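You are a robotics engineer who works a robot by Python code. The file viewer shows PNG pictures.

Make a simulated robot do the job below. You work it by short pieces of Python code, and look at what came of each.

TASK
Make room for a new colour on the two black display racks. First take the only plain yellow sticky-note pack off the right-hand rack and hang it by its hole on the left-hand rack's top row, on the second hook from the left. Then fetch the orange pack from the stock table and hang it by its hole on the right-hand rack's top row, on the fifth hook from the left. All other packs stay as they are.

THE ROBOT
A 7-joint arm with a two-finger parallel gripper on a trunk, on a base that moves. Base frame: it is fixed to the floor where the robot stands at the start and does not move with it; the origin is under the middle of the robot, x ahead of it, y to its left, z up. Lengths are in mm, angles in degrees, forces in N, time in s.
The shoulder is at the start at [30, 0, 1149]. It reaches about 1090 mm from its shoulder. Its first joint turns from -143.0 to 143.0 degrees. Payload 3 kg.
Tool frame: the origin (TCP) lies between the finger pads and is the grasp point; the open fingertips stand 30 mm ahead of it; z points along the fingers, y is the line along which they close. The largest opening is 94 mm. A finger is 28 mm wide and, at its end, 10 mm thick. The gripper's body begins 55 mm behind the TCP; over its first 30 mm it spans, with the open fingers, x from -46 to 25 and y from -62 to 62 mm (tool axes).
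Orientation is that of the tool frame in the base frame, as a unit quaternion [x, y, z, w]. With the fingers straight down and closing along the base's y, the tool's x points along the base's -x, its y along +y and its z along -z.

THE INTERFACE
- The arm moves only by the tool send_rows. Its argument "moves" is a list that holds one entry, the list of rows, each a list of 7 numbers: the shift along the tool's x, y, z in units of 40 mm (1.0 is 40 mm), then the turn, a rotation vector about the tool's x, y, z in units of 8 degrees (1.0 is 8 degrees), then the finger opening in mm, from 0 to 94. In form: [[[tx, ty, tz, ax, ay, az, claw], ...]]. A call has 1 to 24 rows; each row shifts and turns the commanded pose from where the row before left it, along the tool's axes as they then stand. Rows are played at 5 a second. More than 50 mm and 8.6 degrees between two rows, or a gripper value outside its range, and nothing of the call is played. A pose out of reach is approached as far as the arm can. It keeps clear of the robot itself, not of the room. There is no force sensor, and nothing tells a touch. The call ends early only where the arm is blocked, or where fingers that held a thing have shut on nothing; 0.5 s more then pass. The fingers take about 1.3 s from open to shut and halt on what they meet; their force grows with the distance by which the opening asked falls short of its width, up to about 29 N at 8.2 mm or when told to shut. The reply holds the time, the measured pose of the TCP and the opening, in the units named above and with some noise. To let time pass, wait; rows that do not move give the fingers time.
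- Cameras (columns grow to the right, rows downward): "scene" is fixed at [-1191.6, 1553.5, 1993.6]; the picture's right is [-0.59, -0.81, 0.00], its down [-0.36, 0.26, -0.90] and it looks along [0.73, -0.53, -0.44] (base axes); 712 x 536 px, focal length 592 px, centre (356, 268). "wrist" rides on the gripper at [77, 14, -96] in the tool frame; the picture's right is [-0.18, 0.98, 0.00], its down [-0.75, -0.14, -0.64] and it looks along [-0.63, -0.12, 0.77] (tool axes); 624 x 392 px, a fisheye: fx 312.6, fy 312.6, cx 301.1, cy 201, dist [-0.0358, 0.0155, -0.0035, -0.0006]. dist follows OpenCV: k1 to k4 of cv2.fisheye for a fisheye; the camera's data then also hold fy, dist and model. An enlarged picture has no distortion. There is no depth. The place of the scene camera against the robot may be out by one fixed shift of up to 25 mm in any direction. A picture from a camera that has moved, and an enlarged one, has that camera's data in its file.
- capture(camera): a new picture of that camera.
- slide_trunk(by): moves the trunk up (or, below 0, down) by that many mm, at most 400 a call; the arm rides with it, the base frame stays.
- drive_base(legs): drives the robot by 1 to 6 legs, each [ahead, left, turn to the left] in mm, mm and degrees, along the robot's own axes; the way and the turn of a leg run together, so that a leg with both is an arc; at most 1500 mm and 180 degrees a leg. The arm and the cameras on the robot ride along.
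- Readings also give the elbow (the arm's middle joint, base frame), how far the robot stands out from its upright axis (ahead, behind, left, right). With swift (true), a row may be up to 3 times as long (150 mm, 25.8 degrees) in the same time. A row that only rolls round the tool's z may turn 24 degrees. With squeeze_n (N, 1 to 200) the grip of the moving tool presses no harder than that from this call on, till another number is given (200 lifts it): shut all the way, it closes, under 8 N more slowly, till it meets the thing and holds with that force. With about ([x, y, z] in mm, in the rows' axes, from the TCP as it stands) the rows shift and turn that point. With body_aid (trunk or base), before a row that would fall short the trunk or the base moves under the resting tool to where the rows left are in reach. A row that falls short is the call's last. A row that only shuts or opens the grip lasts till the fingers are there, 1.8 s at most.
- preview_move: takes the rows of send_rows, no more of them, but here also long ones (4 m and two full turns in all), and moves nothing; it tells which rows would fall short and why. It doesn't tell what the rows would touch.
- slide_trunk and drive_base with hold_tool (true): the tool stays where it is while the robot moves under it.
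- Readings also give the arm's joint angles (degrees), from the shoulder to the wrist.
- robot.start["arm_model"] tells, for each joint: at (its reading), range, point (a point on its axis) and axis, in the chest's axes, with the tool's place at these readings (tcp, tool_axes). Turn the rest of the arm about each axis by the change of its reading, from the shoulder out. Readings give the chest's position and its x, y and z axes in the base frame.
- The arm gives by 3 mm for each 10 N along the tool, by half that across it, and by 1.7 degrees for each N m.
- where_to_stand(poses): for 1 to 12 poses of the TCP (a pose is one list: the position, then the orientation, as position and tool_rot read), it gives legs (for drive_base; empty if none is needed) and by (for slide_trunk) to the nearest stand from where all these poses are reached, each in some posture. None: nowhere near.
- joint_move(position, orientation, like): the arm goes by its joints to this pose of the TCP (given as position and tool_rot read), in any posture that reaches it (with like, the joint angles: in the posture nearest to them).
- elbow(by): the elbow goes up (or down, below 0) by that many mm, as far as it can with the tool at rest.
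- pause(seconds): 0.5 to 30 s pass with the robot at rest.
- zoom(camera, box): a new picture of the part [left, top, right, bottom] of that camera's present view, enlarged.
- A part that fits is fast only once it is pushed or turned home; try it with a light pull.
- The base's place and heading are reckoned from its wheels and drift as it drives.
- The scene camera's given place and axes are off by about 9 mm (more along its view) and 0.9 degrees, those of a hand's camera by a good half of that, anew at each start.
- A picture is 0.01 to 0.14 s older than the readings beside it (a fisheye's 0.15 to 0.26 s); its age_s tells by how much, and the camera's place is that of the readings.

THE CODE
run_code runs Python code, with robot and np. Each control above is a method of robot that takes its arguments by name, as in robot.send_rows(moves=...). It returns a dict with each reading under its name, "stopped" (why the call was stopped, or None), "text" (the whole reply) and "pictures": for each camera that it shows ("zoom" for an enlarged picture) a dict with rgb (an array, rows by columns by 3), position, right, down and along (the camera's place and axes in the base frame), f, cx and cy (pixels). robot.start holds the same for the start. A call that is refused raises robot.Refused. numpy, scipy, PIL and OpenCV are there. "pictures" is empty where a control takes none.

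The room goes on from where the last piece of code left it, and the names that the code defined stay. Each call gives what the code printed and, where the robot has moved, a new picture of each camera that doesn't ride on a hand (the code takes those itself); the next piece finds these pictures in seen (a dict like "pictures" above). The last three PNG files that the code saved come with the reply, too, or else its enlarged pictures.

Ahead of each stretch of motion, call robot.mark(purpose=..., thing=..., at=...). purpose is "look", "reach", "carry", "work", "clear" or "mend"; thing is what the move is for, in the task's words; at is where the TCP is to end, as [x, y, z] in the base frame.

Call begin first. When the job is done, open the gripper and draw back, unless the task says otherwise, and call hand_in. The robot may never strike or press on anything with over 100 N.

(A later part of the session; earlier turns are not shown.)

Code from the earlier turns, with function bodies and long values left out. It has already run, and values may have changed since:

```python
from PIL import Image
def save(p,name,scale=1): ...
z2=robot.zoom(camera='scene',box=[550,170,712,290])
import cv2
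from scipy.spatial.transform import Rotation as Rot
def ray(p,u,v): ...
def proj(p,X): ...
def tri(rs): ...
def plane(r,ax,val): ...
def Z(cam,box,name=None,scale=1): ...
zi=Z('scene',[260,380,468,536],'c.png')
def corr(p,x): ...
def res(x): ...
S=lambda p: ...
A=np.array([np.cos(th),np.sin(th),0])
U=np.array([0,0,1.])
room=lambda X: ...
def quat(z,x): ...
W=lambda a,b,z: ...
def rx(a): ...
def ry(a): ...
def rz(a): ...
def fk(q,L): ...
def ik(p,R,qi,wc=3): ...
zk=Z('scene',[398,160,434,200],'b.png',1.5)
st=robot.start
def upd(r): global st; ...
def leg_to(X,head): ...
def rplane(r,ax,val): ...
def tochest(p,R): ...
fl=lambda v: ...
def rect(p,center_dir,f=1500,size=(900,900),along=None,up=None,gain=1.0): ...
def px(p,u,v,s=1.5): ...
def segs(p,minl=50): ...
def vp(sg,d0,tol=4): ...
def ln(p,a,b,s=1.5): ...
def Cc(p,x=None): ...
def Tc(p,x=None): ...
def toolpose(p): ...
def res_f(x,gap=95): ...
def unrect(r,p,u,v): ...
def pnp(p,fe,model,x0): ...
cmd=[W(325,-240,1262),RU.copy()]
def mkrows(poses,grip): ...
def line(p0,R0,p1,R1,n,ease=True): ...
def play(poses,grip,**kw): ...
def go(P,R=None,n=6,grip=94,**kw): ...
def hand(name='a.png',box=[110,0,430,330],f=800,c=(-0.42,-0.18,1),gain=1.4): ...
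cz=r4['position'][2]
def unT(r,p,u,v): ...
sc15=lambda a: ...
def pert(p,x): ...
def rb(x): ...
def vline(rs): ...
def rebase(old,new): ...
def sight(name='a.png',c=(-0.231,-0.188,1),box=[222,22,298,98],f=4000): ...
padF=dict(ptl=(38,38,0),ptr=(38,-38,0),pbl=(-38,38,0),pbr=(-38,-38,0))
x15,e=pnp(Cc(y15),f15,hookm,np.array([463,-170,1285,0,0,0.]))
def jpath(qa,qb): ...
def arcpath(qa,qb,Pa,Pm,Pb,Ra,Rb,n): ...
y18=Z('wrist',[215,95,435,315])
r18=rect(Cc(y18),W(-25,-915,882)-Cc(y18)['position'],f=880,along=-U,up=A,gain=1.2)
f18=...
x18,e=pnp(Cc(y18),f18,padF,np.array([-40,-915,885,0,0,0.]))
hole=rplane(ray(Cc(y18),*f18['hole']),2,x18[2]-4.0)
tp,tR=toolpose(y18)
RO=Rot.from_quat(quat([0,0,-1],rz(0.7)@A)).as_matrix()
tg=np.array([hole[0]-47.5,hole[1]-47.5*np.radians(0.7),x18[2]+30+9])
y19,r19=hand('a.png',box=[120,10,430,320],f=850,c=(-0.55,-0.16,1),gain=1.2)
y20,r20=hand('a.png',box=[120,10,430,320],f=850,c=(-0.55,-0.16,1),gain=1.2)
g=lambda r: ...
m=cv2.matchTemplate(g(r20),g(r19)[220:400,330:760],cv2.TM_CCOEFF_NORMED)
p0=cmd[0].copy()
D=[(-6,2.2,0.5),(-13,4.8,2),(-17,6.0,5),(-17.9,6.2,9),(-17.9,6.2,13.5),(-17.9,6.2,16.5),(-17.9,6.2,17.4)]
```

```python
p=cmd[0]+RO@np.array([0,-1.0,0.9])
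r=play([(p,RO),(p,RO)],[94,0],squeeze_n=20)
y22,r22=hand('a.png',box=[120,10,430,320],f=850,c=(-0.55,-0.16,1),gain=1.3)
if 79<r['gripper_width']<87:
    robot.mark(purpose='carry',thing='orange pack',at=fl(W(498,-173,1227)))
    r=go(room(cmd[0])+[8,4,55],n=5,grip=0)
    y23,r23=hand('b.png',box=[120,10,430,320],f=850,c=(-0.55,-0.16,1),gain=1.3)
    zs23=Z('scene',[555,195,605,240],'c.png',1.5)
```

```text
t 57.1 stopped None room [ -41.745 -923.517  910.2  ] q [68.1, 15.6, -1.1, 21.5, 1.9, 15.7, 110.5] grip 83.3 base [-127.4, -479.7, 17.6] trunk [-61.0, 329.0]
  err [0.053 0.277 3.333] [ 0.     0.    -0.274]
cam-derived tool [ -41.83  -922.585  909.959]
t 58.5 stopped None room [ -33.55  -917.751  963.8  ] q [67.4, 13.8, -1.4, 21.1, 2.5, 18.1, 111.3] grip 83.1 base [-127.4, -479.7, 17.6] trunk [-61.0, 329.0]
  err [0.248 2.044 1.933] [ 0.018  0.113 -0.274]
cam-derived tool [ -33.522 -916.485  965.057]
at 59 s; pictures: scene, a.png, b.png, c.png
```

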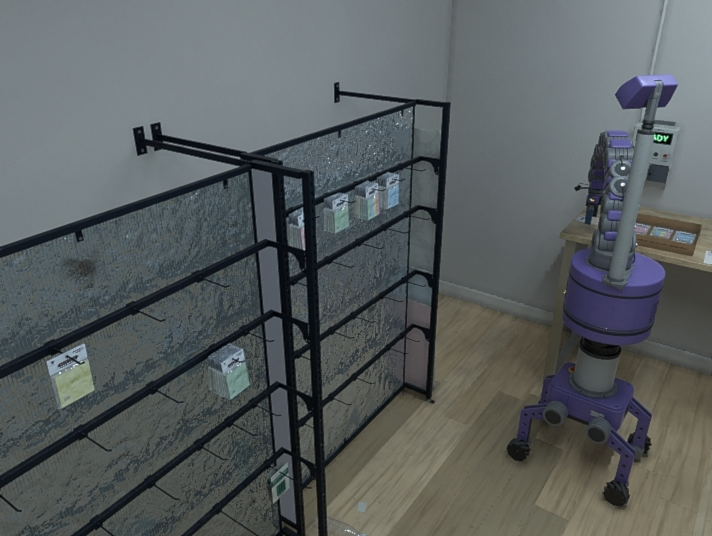

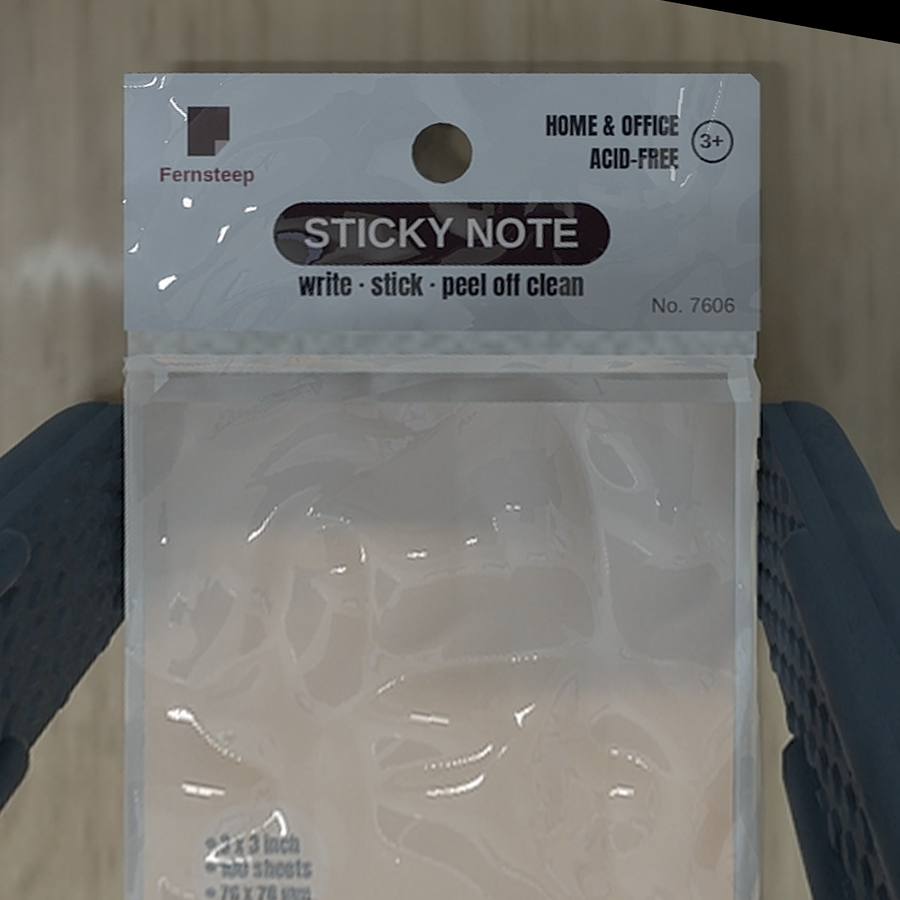

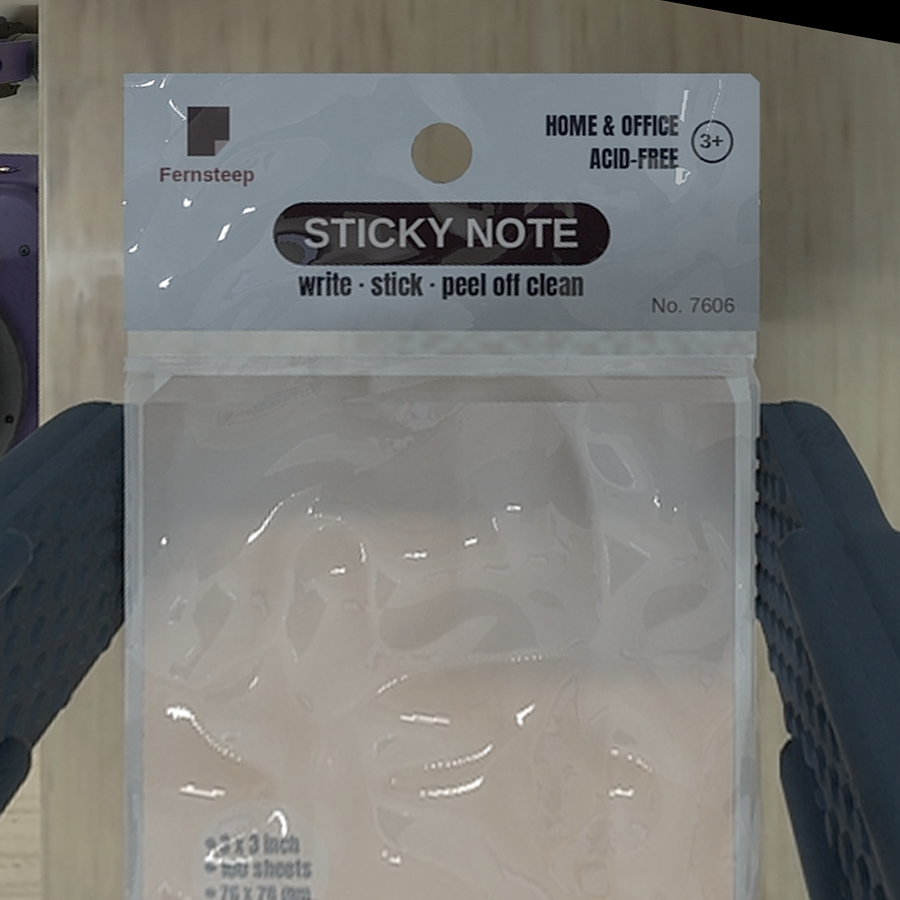

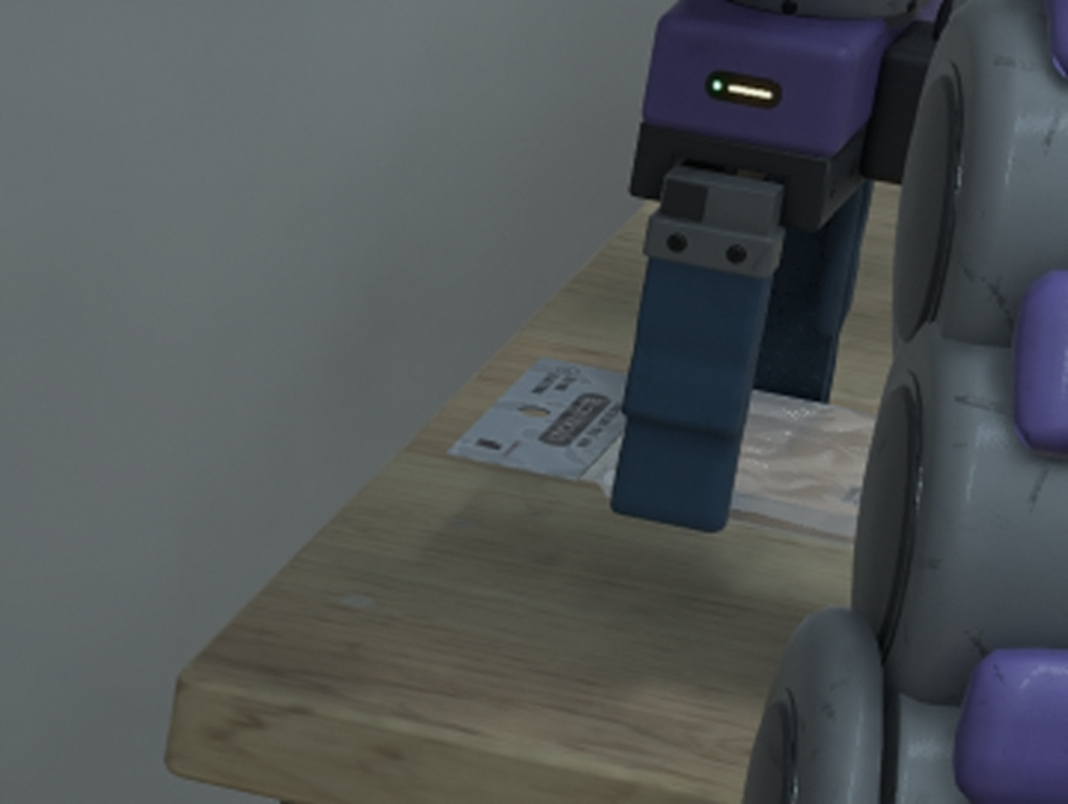

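```python
holeO=plane(ray(r23,442,153),2,27.4);print(holeO)
RH=Rot.from_quat(quat(rz(0.55)@A,U)).as_matrix()
Ph=(345,-176,1225)
qh,e=ik(*tochest(W(*Ph),RH),[-42,6,12,31,32,-24,143]);print(qh,e)
cmd[0]=(np.array(st['position'])+toolpose(y23)[0])/2;cmd[1]=Rot.from_quat(st['tool_rot']).as_matrix()
path=arcpath(st['joint angles'],qh,room(cmd[0]),(290,-660,1150),Ph,cmd[1],RH,24)
rows=np.array(mkrows(path,0));print(np.linalg.norm(rows[:,:3],axis=1).max()*40,np.linalg.norm(rows[:,3:6],axis=1).max()*8)
print(robot.preview_move(moves=[rows.tolist()])['text'])
```

```text
[48.796 -0.061 27.4  ]
[-40.464   6.866   7.519  31.435  34.566 -23.334 149.861] 0.004318758103520888
[ -16. -903.  974.] [ 0.03 -0.03 -1.  ] [ 65.   12.9  -1.2  22.    3.4  17.  112.3] max a 76 minz 941
[   3. -887.  986.] [ 0.07 -0.06 -1.  ] [ 62.6  11.8  -0.9  23.1   4.4  15.7 113.5] max a 92 minz 949
[  24. -868.  998.] [ 0.11 -0.1  -0.99] [ 59.8  10.6  -0.6  24.3   5.5  14.3 114.9] max a 109 minz 957
[  46. -847. 1011.] [ 0.16 -0.13 -0.98] [ 56.7   9.3  -0.2  25.6   6.7  12.7 116.3] max a 126 minz 966
[  69. -823. 1024.] [ 0.22 -0.17 -0.96] [ 53.3   8.    0.1  26.9   7.9  11.1 117.8] max a 143 minz 975
[  92. -798. 1038.] [ 0.28 -0.2  -0.94] [ 49.7   6.8   0.5  28.2   9.3   9.3 119.5] max a 159 minz 984
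[ 115. -770. 1053.] [ 0.34 -0.23 -0.91] [ 45.7   5.5   0.9  29.4  10.7   7.4 121.2] max a 183 minz 994
[ 138. -740. 1067.] [ 0.41 -0.25 -0.88] [ 41.3   4.3   1.3  30.6  12.2   5.5 123. ] max a 207 minz 1004
[ 161. -708. 1081.] [ 0.48 -0.27 -0.83] [ 36.7   3.3   1.7  31.7  13.8   3.5 124.9] max a 230 minz 1015
[ 183. -675. 1095.] [ 0.56 -0.27 -0.79] [ 31.8   2.4   2.2  32.7  15.3   1.5 126.7] max a 251 minz 1025
[ 203. -640. 1109.] [ 0.62 -0.27 -0.73] [ 26.5   1.6   2.6  33.5  16.9  -0.5 128.7] max a 271 minz 1036
[ 223. -603. 1122.] [ 0.69 -0.26 -0.68] [ 21.    1.    3.1  34.2  18.5  -2.6 130.6] max a 289 minz 1047
[ 241. -566. 1135.] [ 0.75 -0.23 -0.62] [ 15.4   0.6   3.5  34.8  20.1  -4.7 132.5] max a 305 minz 1059
[ 258. -527. 1147.] [ 0.8  -0.21 -0.56] [  9.6   0.5   3.9  35.2  21.7  -6.7 134.4] max a 319 minz 1070
[ 273. -488. 1159.] [ 0.85 -0.18 -0.5 ] [  3.7   0.5   4.4  35.4  23.3  -8.8 136.3] max a 331 minz 1081
[ 287. -449. 1169.] [ 0.89 -0.14 -0.44] [ -2.2   0.7   4.8  35.5  24.8 -10.8 138.2] max a 342 minz 1092
[ 299. -410. 1179.] [ 0.92 -0.11 -0.38] [ -7.9   1.1   5.2  35.4  26.3 -12.7 139.9] max a 350 minz 1103
[ 309. -371. 1188.] [ 0.95 -0.08 -0.32] [-13.6   1.7   5.6  35.2  27.8 -14.5 141.7] max a 357 minz 1113
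[ 319. -334. 1196.] [ 0.96 -0.05 -0.26] [-19.    2.4   6.   34.8  29.1 -16.3 143.3] max a 362 minz 1123
[ 326. -298. 1204.] [ 0.98 -0.03 -0.2 ] [-24.    3.2   6.4  34.3  30.4 -18.  144.9] max a 366 minz 1132
[ 333. -263. 1210.] [ 0.99 -0.01 -0.15] [-28.8   4.1   6.7  33.7  31.6 -19.5 146.3] max a 370 minz 1141
[ 338. -231. 1216.] [ 1.   0.  -0.1] [-33.1   5.    7.   33.   32.7 -20.9 147.6] max a 372 minz 1149
[ 342. -202. 1221.] [ 1.    0.01 -0.05] [-37.    5.9   7.3  32.2  33.7 -22.2 148.8] max a 373 minz 1156
[ 345. -176. 1225.] [1.   0.01 0.  ] [-40.5   6.9   7.5  31.4  34.6 -23.3 149.9] max a 376 minz 1163
43.66854607265719 4.9908592902072755
every row is in reach
at 59 s; pictures: scene
```

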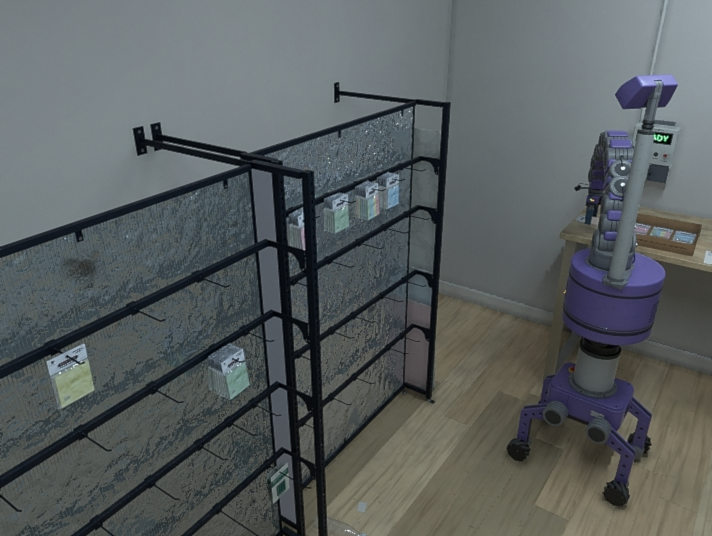

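```python
r=play(path,0);print(r['text'])
w24=robot.capture(camera='wrist')['pictures']['wrist'];save(w24,'b.png',2)
y24=Z('wrist',[235,0,335,70]);t24=rect(Tc(y24),np.array([-0.12,-0.1,1]),f=2400,along=np.array([0,0,1.]),up=np.array([1.,0,0]),gain=1.8);save(t24,'a.png')
y24b,r24=hand('c.png',box=[120,10,430,320],f=850,c=(-0.55,-0.16,1),gain=1.3)
```

```text
t 64.4 stopped None room [ 339.241 -176.122 1221.3  ] q [-42.1, 6.0, 14.3, 32.3, 28.1, -25.4, 142.2] grip 83.1 base [-127.4, -479.8, 17.6] trunk [-61.0, 329.0]
  err [-5.759 -0.122 -3.7  ] [ 0.106  0.147 -0.052]
t: 64.4
position: [377.9, -57.4, 1221.3]
tool_rot: [0.698, 0.118, 0.696, -0.119]
gripper_width: 83.1
joint angles: [-42.1, 6.0, 14.3, 32.3, 28.1, -25.4, 142.2]
elbow: [106.9, -287.6, 1389.5]
joints allow a turn about the tool's z of: [60.0, -110.0]
trunk travel left (down, up): [-61.0, 329.0]
robot x, y, heading: [-127.4, -479.8, 17.6]
stands out: [641.0, 300.0, 311.0, 267.0]
chest position: [-125.8, -476.8, 1053.0]
chest axes: [[0.9529, 0.3031, -0.0018], [-0.3031, 0.9529, -0.0018], [0.0012, 0.0023, 1.0]]
cam-derived tool [ 339.086 -175.203 1220.388]
at 64 s; pictures: scene, b.png, a.png, c.png
```

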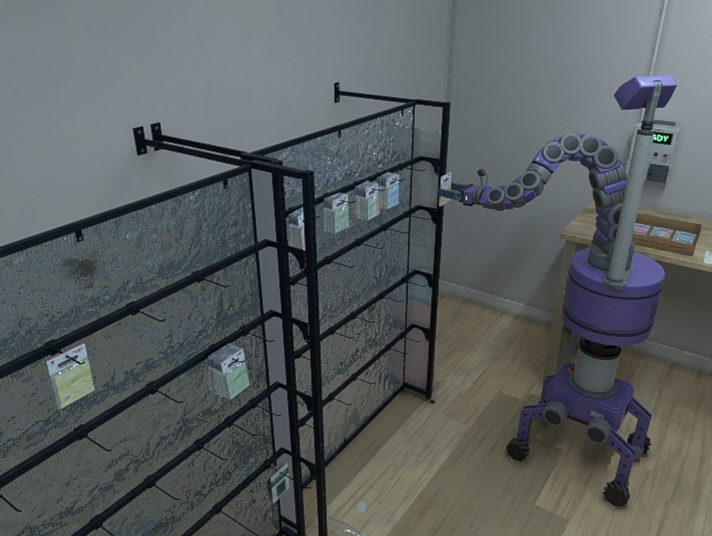

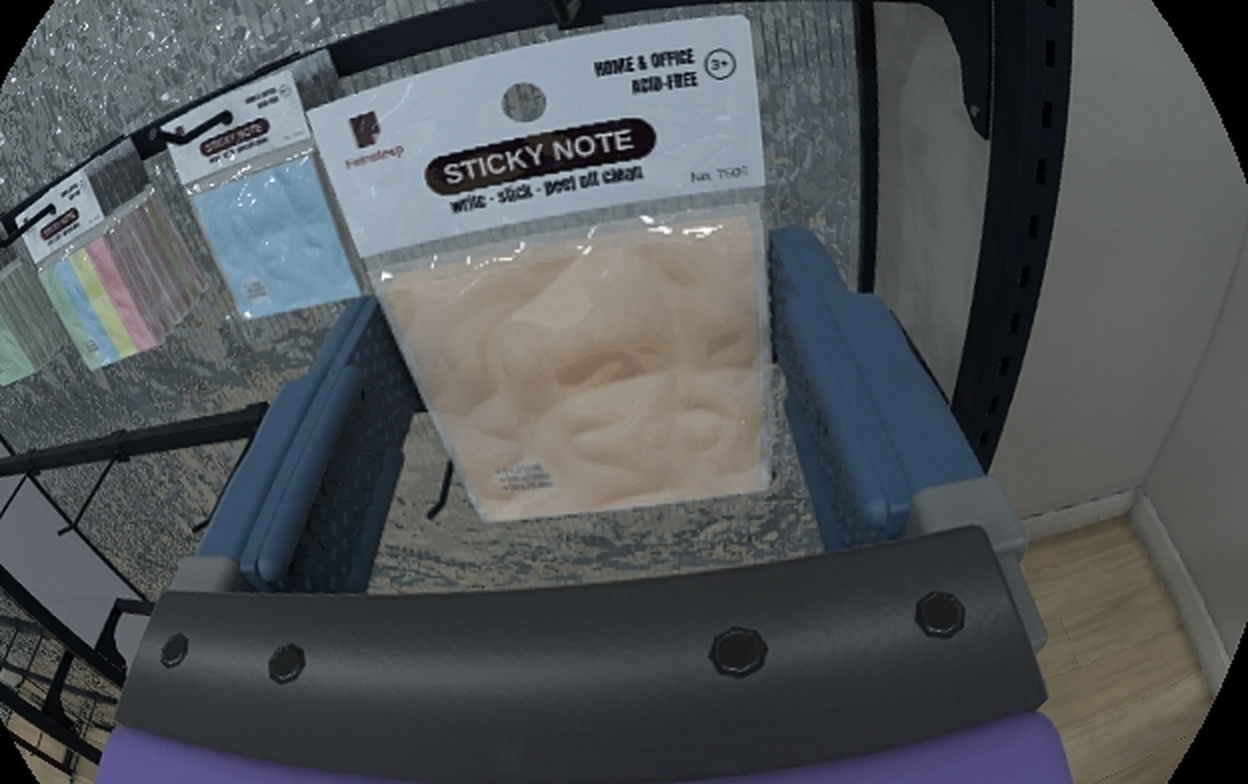

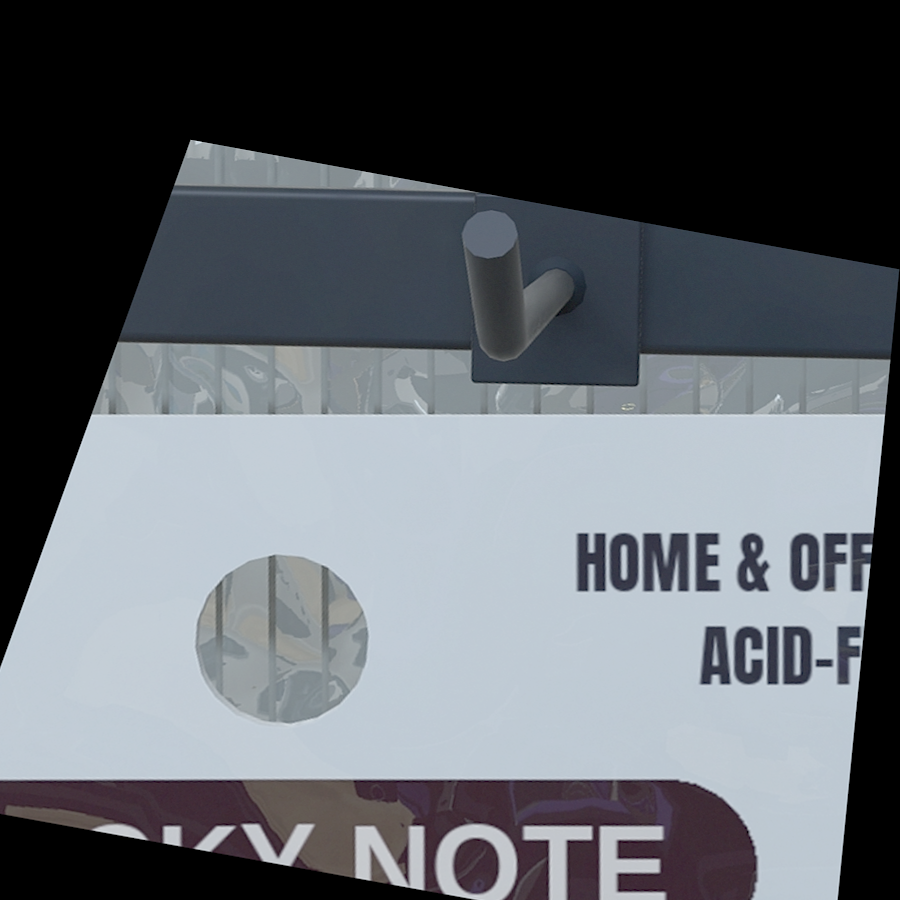

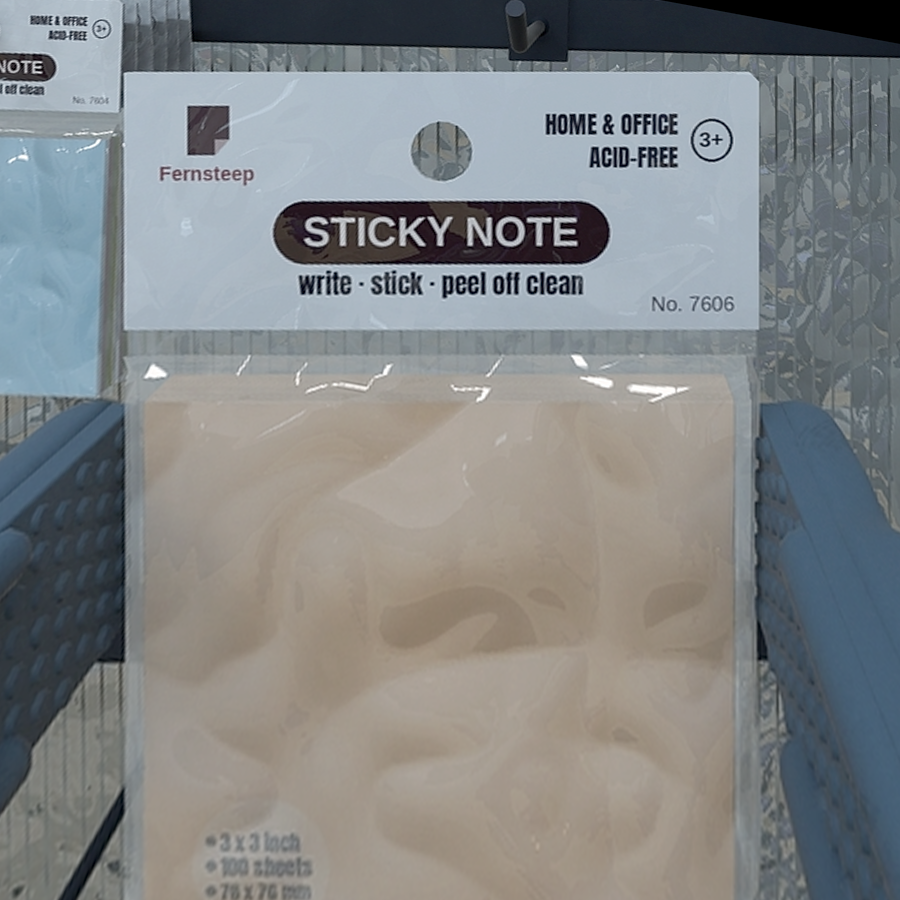

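```python
holeO=plane(ray(t24,282,639),2,27.5);print(holeO)
dclip=2400*21.93/(638-471);ztip=cz+dclip-109.8
tipT=plane(ray(t24,489,234),2,ztip);tp,tR=toolpose(y24)
print(tipT,room(tp+tR@tipT),x15[:3])
tipR=(room(tp+tR@tipT)+x15[:3])/2
cmd[0]=(np.array(st['position'])+tp)/2
tgt=W(*(tipR+[-10,0,2.0]))-RH@holeO
r=go(room(tgt),n=7,grip=0)
cO=holeO-Tc(y24)['position'];cO/=cO[2]
y25,t25=sight(c=cO,box=[226,15,298,87])
zs25=Z('scene',[400,160,440,192],'c.png',1.5)
```

```text
[48.984 -0.145 27.5  ]
[ 65.31    1.89  119.723] [ 459.068 -176.412 1285.231] [ 459.411 -173.464 1285.518]
t 66.3 stopped None room [ 427.442 -175.514 1237.4  ] q [-40.2, 9.0, 13.4, 26.8, 27.0, -20.2, 140.3] grip 83.1 base [-127.4, -479.7, 17.6] trunk [-61.0, 329.0]
  err [ 5.7   -0.168 -0.99 ] [ 0.144  0.387 -0.066]
cam-derived tool [ 427.005 -176.265 1237.065]
at 66 s; pictures: scene, a.png, c.png
```

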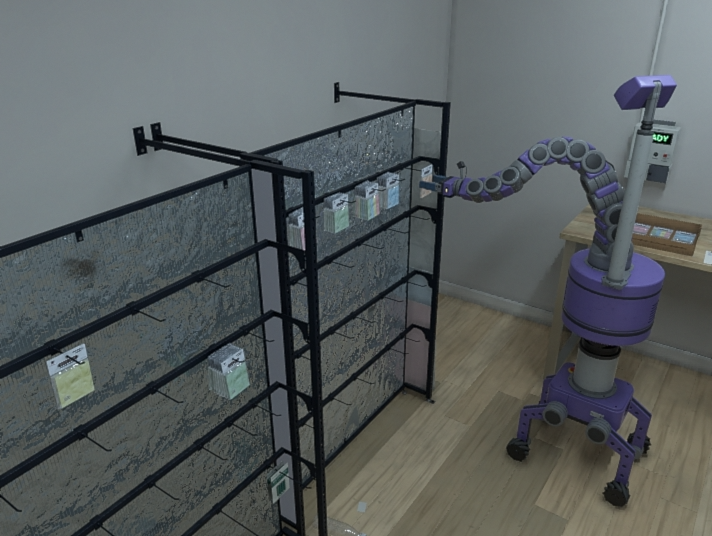

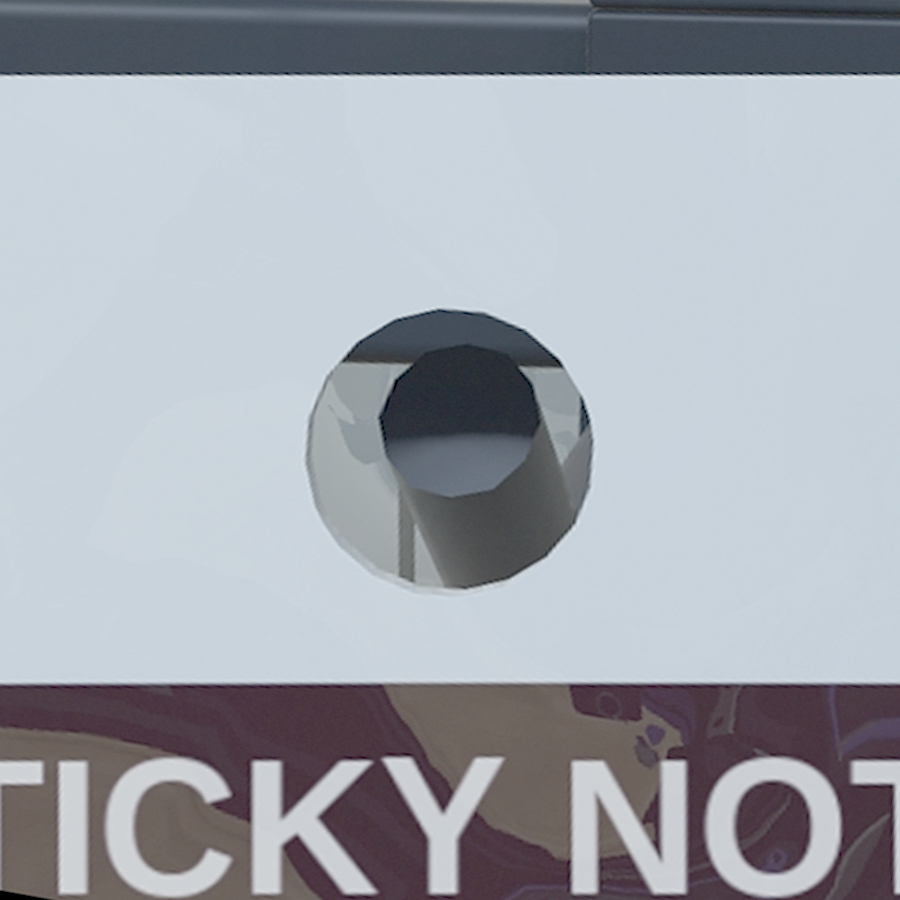

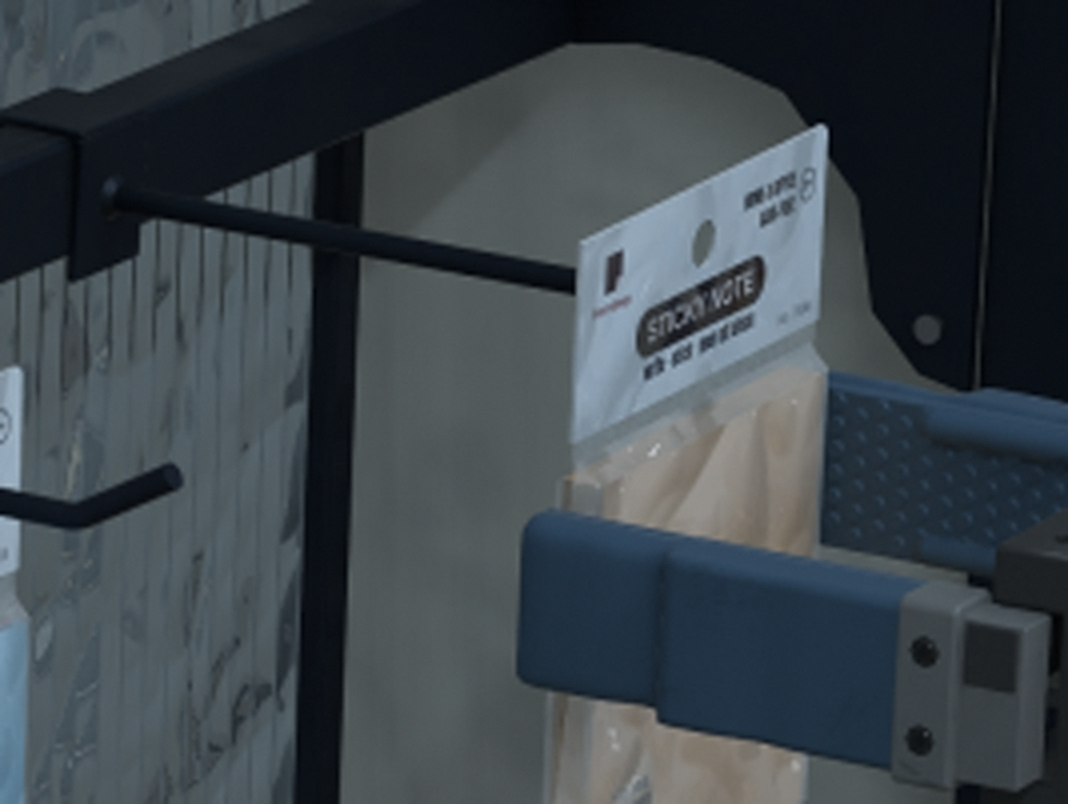

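```python
tp,tR=toolpose(y25);Xh=tp+tR@holeO
s_=S(zs25);o,d=px(s_,703,243);off=Xh-(o+d*((Xh-o)@d))
k_=S(zk);k_['position']=k_['position']+off
X,e=tri([px(k_,734,188),ray(Cc(y25),*unT(t25,y25,460,421))]);print('tip-hole',room(X-Xh),e)
print('by size',4000*4.745/162+cz-27.5)
for dd in (3.5,4.5,5.5): print(room(tR@(plane(ray(t25,460,421),2,27.5+dd)-plane(ray(t25,450,451),2,27.5))))
```

```text
tip-hole [ 4.479  0.558 -0.286] [0.2376708426814999, 0.2376708426817163]
by size 4.022219351834963
[3.498 0.328 0.169]
[ 4.497  0.503 -0.025]
[ 5.495  0.677 -0.218]
at 66 s; pictures: none, as the robot has not moved
```

```python
c0=room(cmd[0])
D=[(2,0.3,0),(4.5,0.5,-0.1),(8.3,0.6,-2.1),(12.8,0.7,-4.6),(17.3,0.8,-7.1),(21.8,0.9,-9.3),(27,1.0,-9.5),(32,1.0,-9.5)]
r=play([(W(*(c0+d)),RH) for d in D],0)
y26,t26=sight(c=cO,box=[226,15,298,87])
y26b,r26=hand('b.png')
zs26=Z('scene',[400,160,440,192],'c.png',1.5)
```

```text
t 68.4 stopped None room [ 458.877 -175.335 1231.1  ] q [-40.3, 10.7, 13.8, 24.7, 25.8, -18.8, 140.4] grip 83.1 base [-127.4, -479.7, 17.6] trunk [-61.0, 329.0]
  err [ 5.135 -0.988  2.21 ] [ 0.131  0.307 -0.052]
cam-derived tool [ 459.911 -175.069 1229.402]
cam-derived tool [ 459.911 -175.069 1229.402]
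at 68 s; pictures: scene, a.png, b.png, c.png
```

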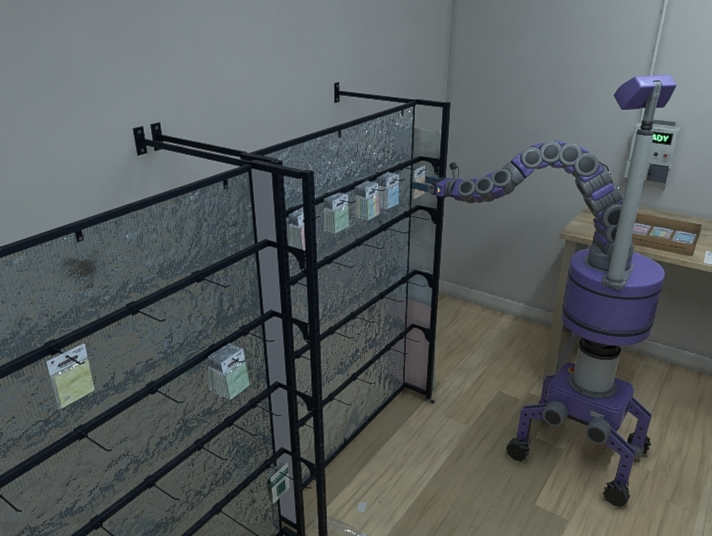

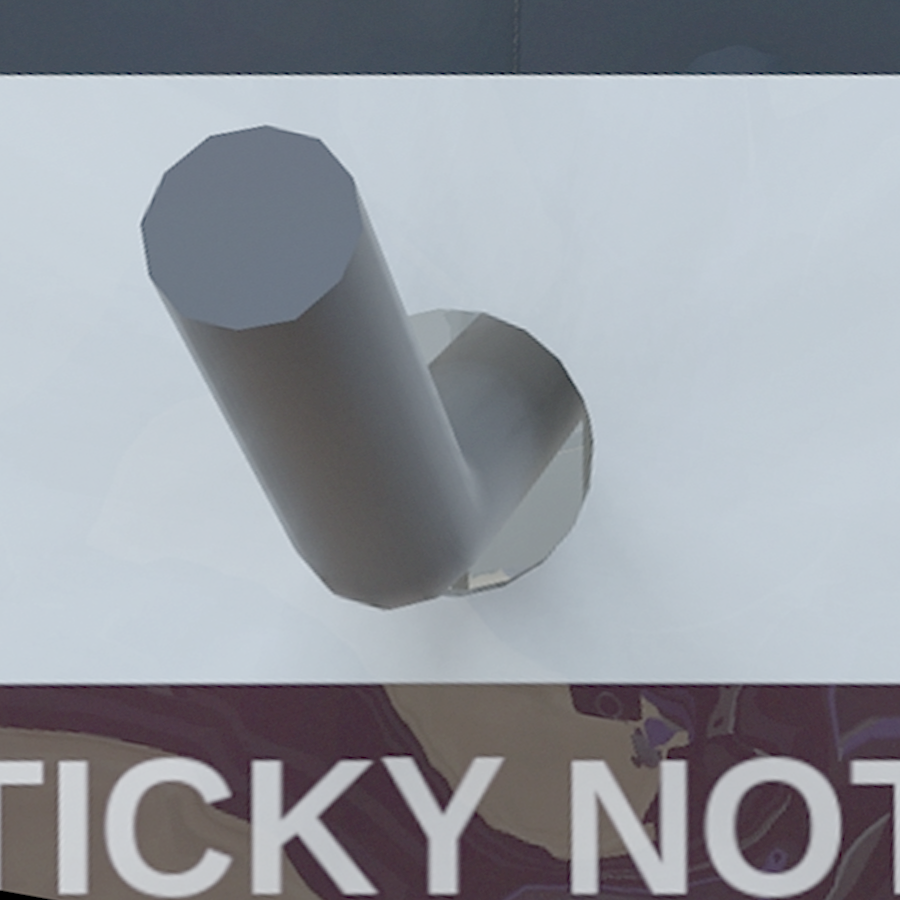

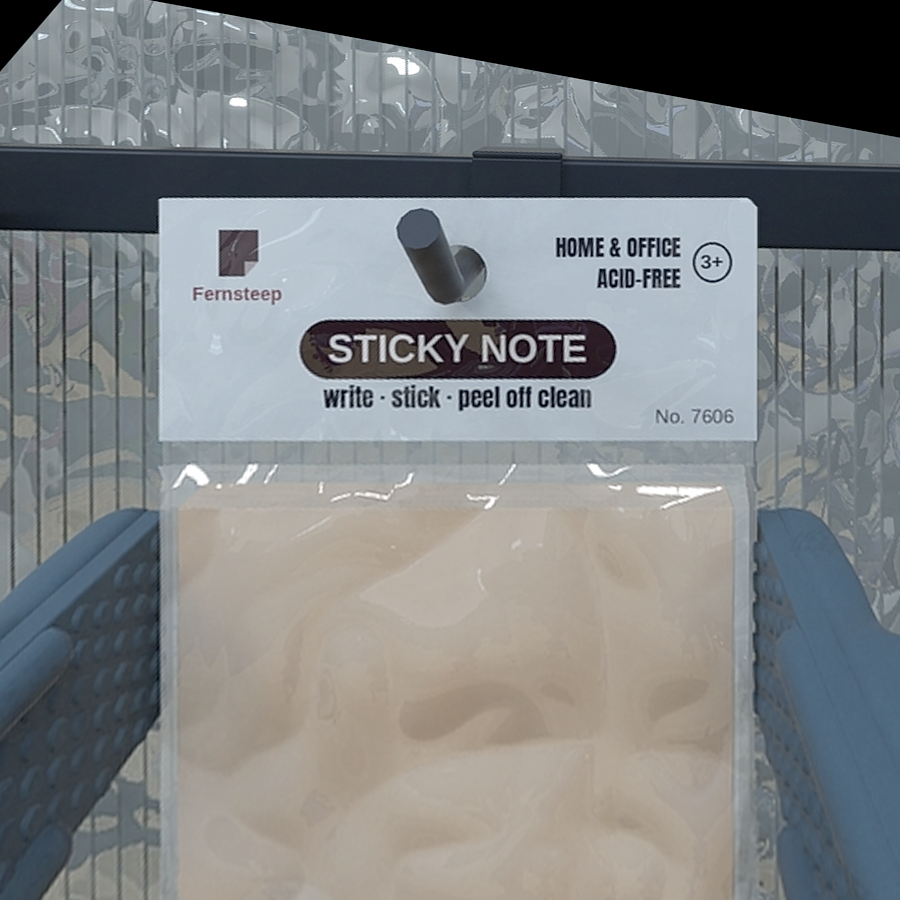

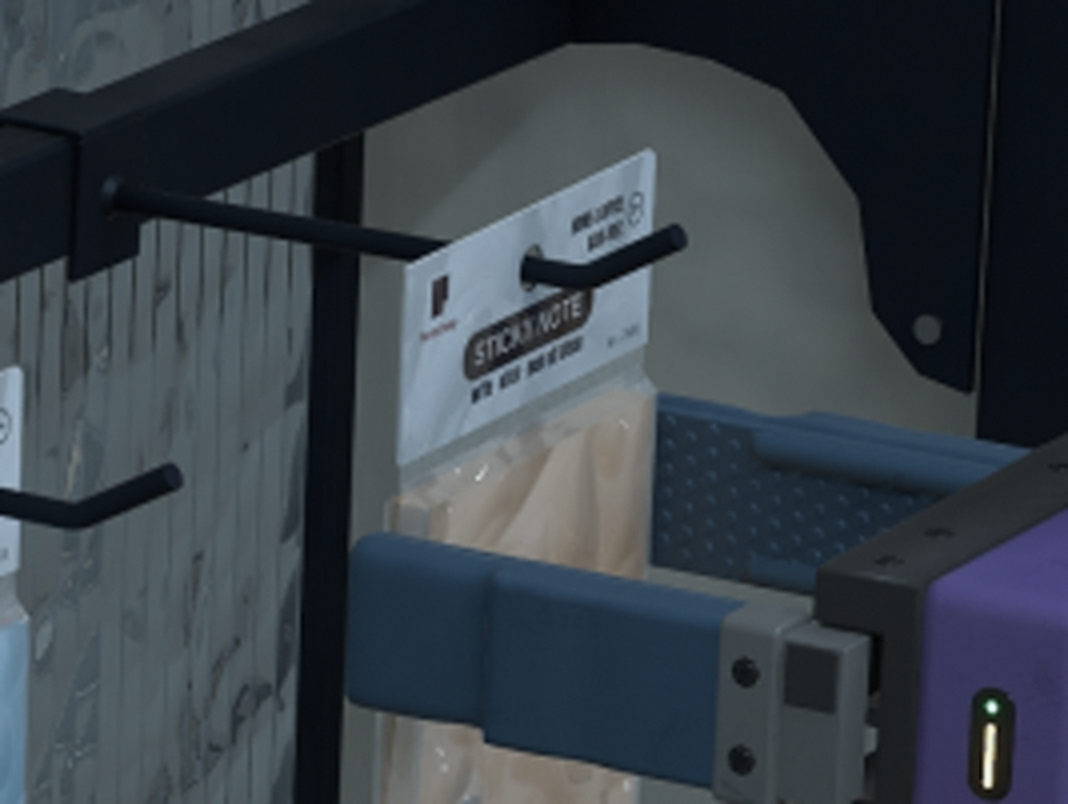

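```python
c0=room(cmd[0])
D=[(5,-0.2,-0.3),(14,-0.1,-0.5),(24,0,-0.6),(33,0,-0.7),(38,0.1,-1.6)]
r=play([(W(*(c0+d)),RH) for d in D],0)
y27,r27=hand('a.png')
robot.mark(purpose='clear',thing='orange pack',at=fl(W(340,-176,1232)))
r=play([(cmd[0],RH)],94)
y28,r28=hand('b.png')
zs28=Z('scene',[395,155,445,200],'c.png',1.5)
```

```text
t 69.8 stopped None room [ 495.589 -175.79  1228.8  ] q [-40.7, 12.6, 14.1, 22.0, 25.5, -16.7, 139.9] grip 83.1 base [-127.4, -479.7, 17.6] trunk [-61.0, 329.0]
  err [ 3.847 -1.544  1.51 ] [ 0.131  0.307 -0.052]
cam-derived tool [ 494.911 -174.493 1228.927]
t 70.3 stopped None room [ 496.095 -175.856 1228.5  ] q [-40.7, 12.6, 14.1, 22.0, 25.6, -16.7, 139.8] grip 94.1 base [-127.4, -479.7, 17.6] trunk [-61.0, 329.0]
  err [ 4.353 -1.61   1.21 ] [ 0.039  0.24  -0.146]
cam-derived tool [ 495.383 -174.546 1228.628]
at 70 s; pictures: scene, a.png, b.png, c.png
```

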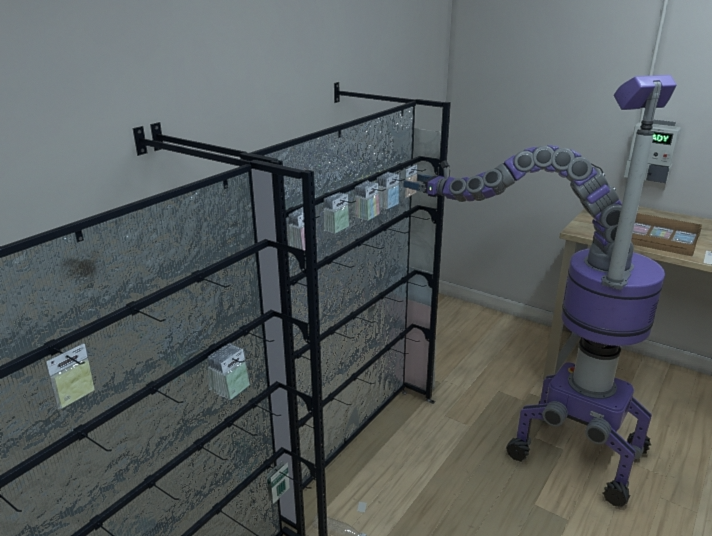

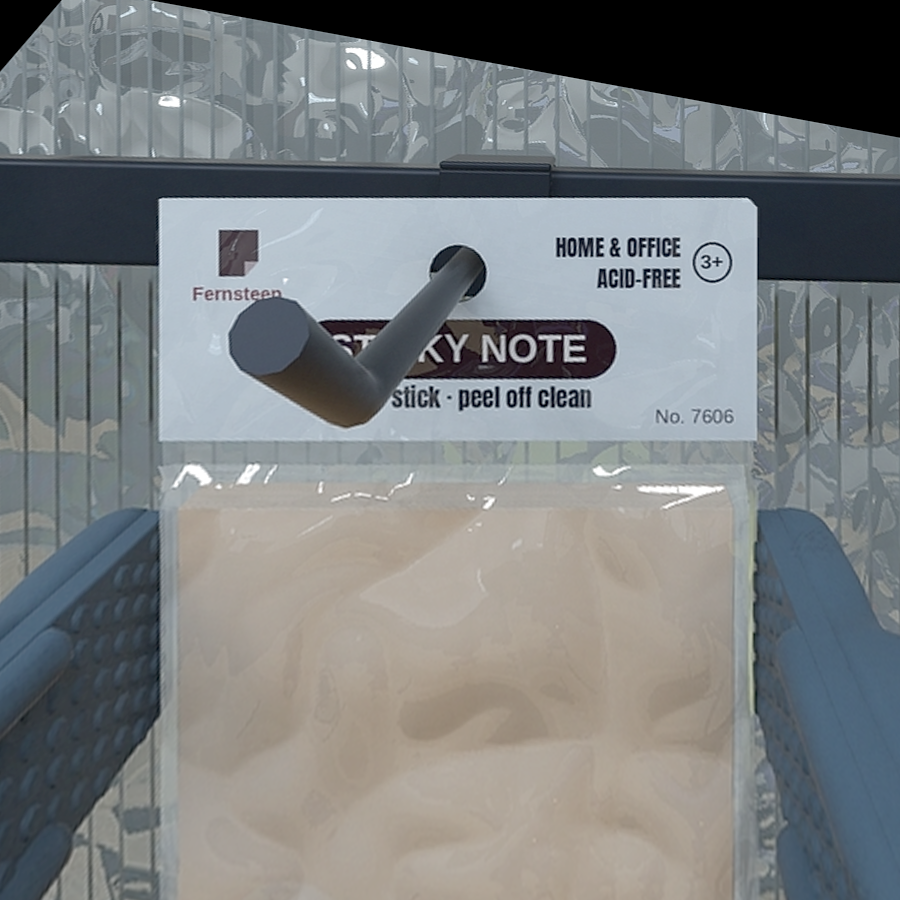

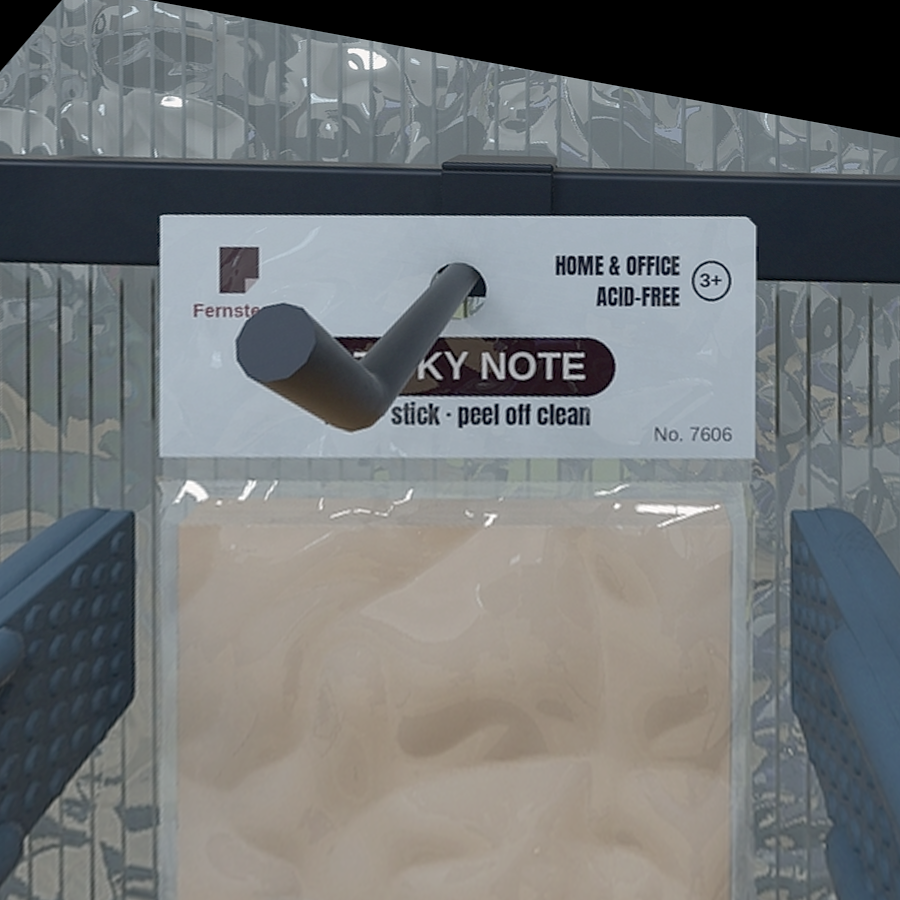

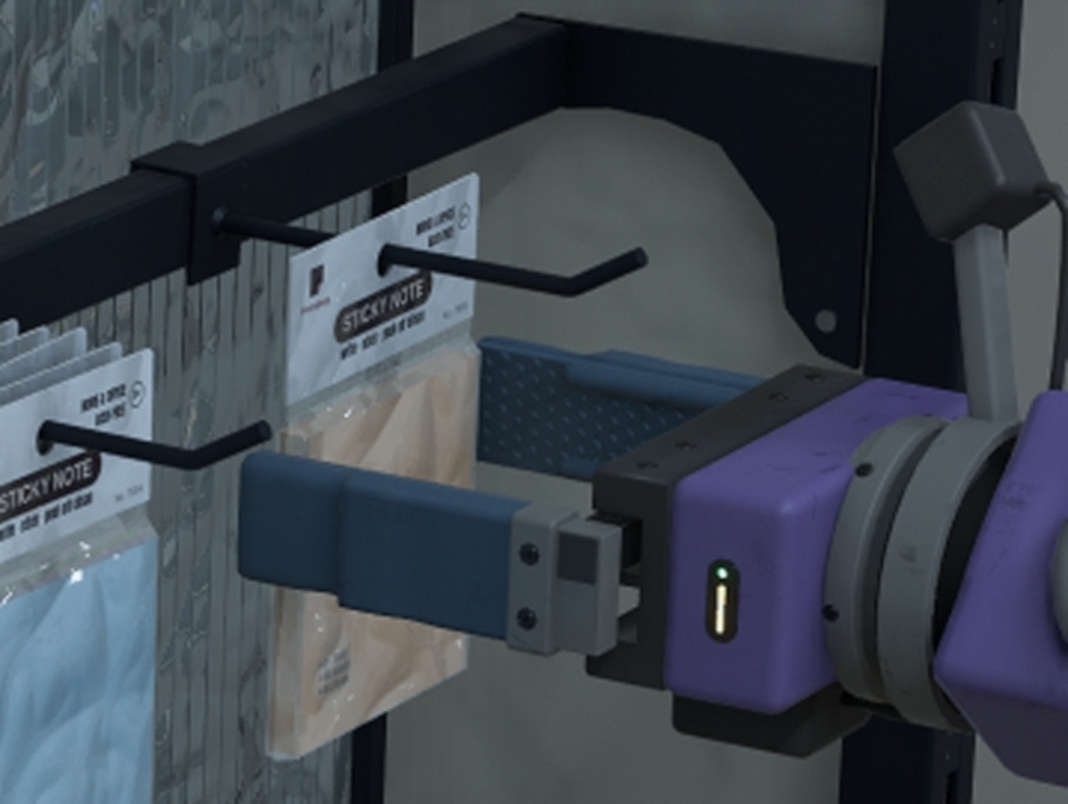

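```python
r=go(room(cmd[0])+[-160,-1.5,3],n=7,grip=94)
e1=Z('scene',[270,130,450,270],'a.png')
e2=Z('scene',[0,220,300,440],'b.png')
e3=Z('scene',[260,380,468,536]);e4=Z('scene',[550,170,712,290])
Image.fromarray(np.vstack([np.hstack([zi['rgb'],e3['rgb']]),np.hstack([z2['pictures']['zoom']['rgb'],e4['rgb']])])).save('c.png')
```

```text
t 72.2 stopped None room [ 336.9  -176.17 1228.9 ] q [-42.0, 5.6, 14.0, 32.3, 29.0, -25.1, 141.6] grip 94.1 base [-127.4, -479.7, 17.6] trunk [-61.0, 329.0]
  err [ 5.158 -0.424 -1.39 ] [0.051 0.32  0.028]
at 72 s; pictures: scene, a.png, b.png, c.png
```

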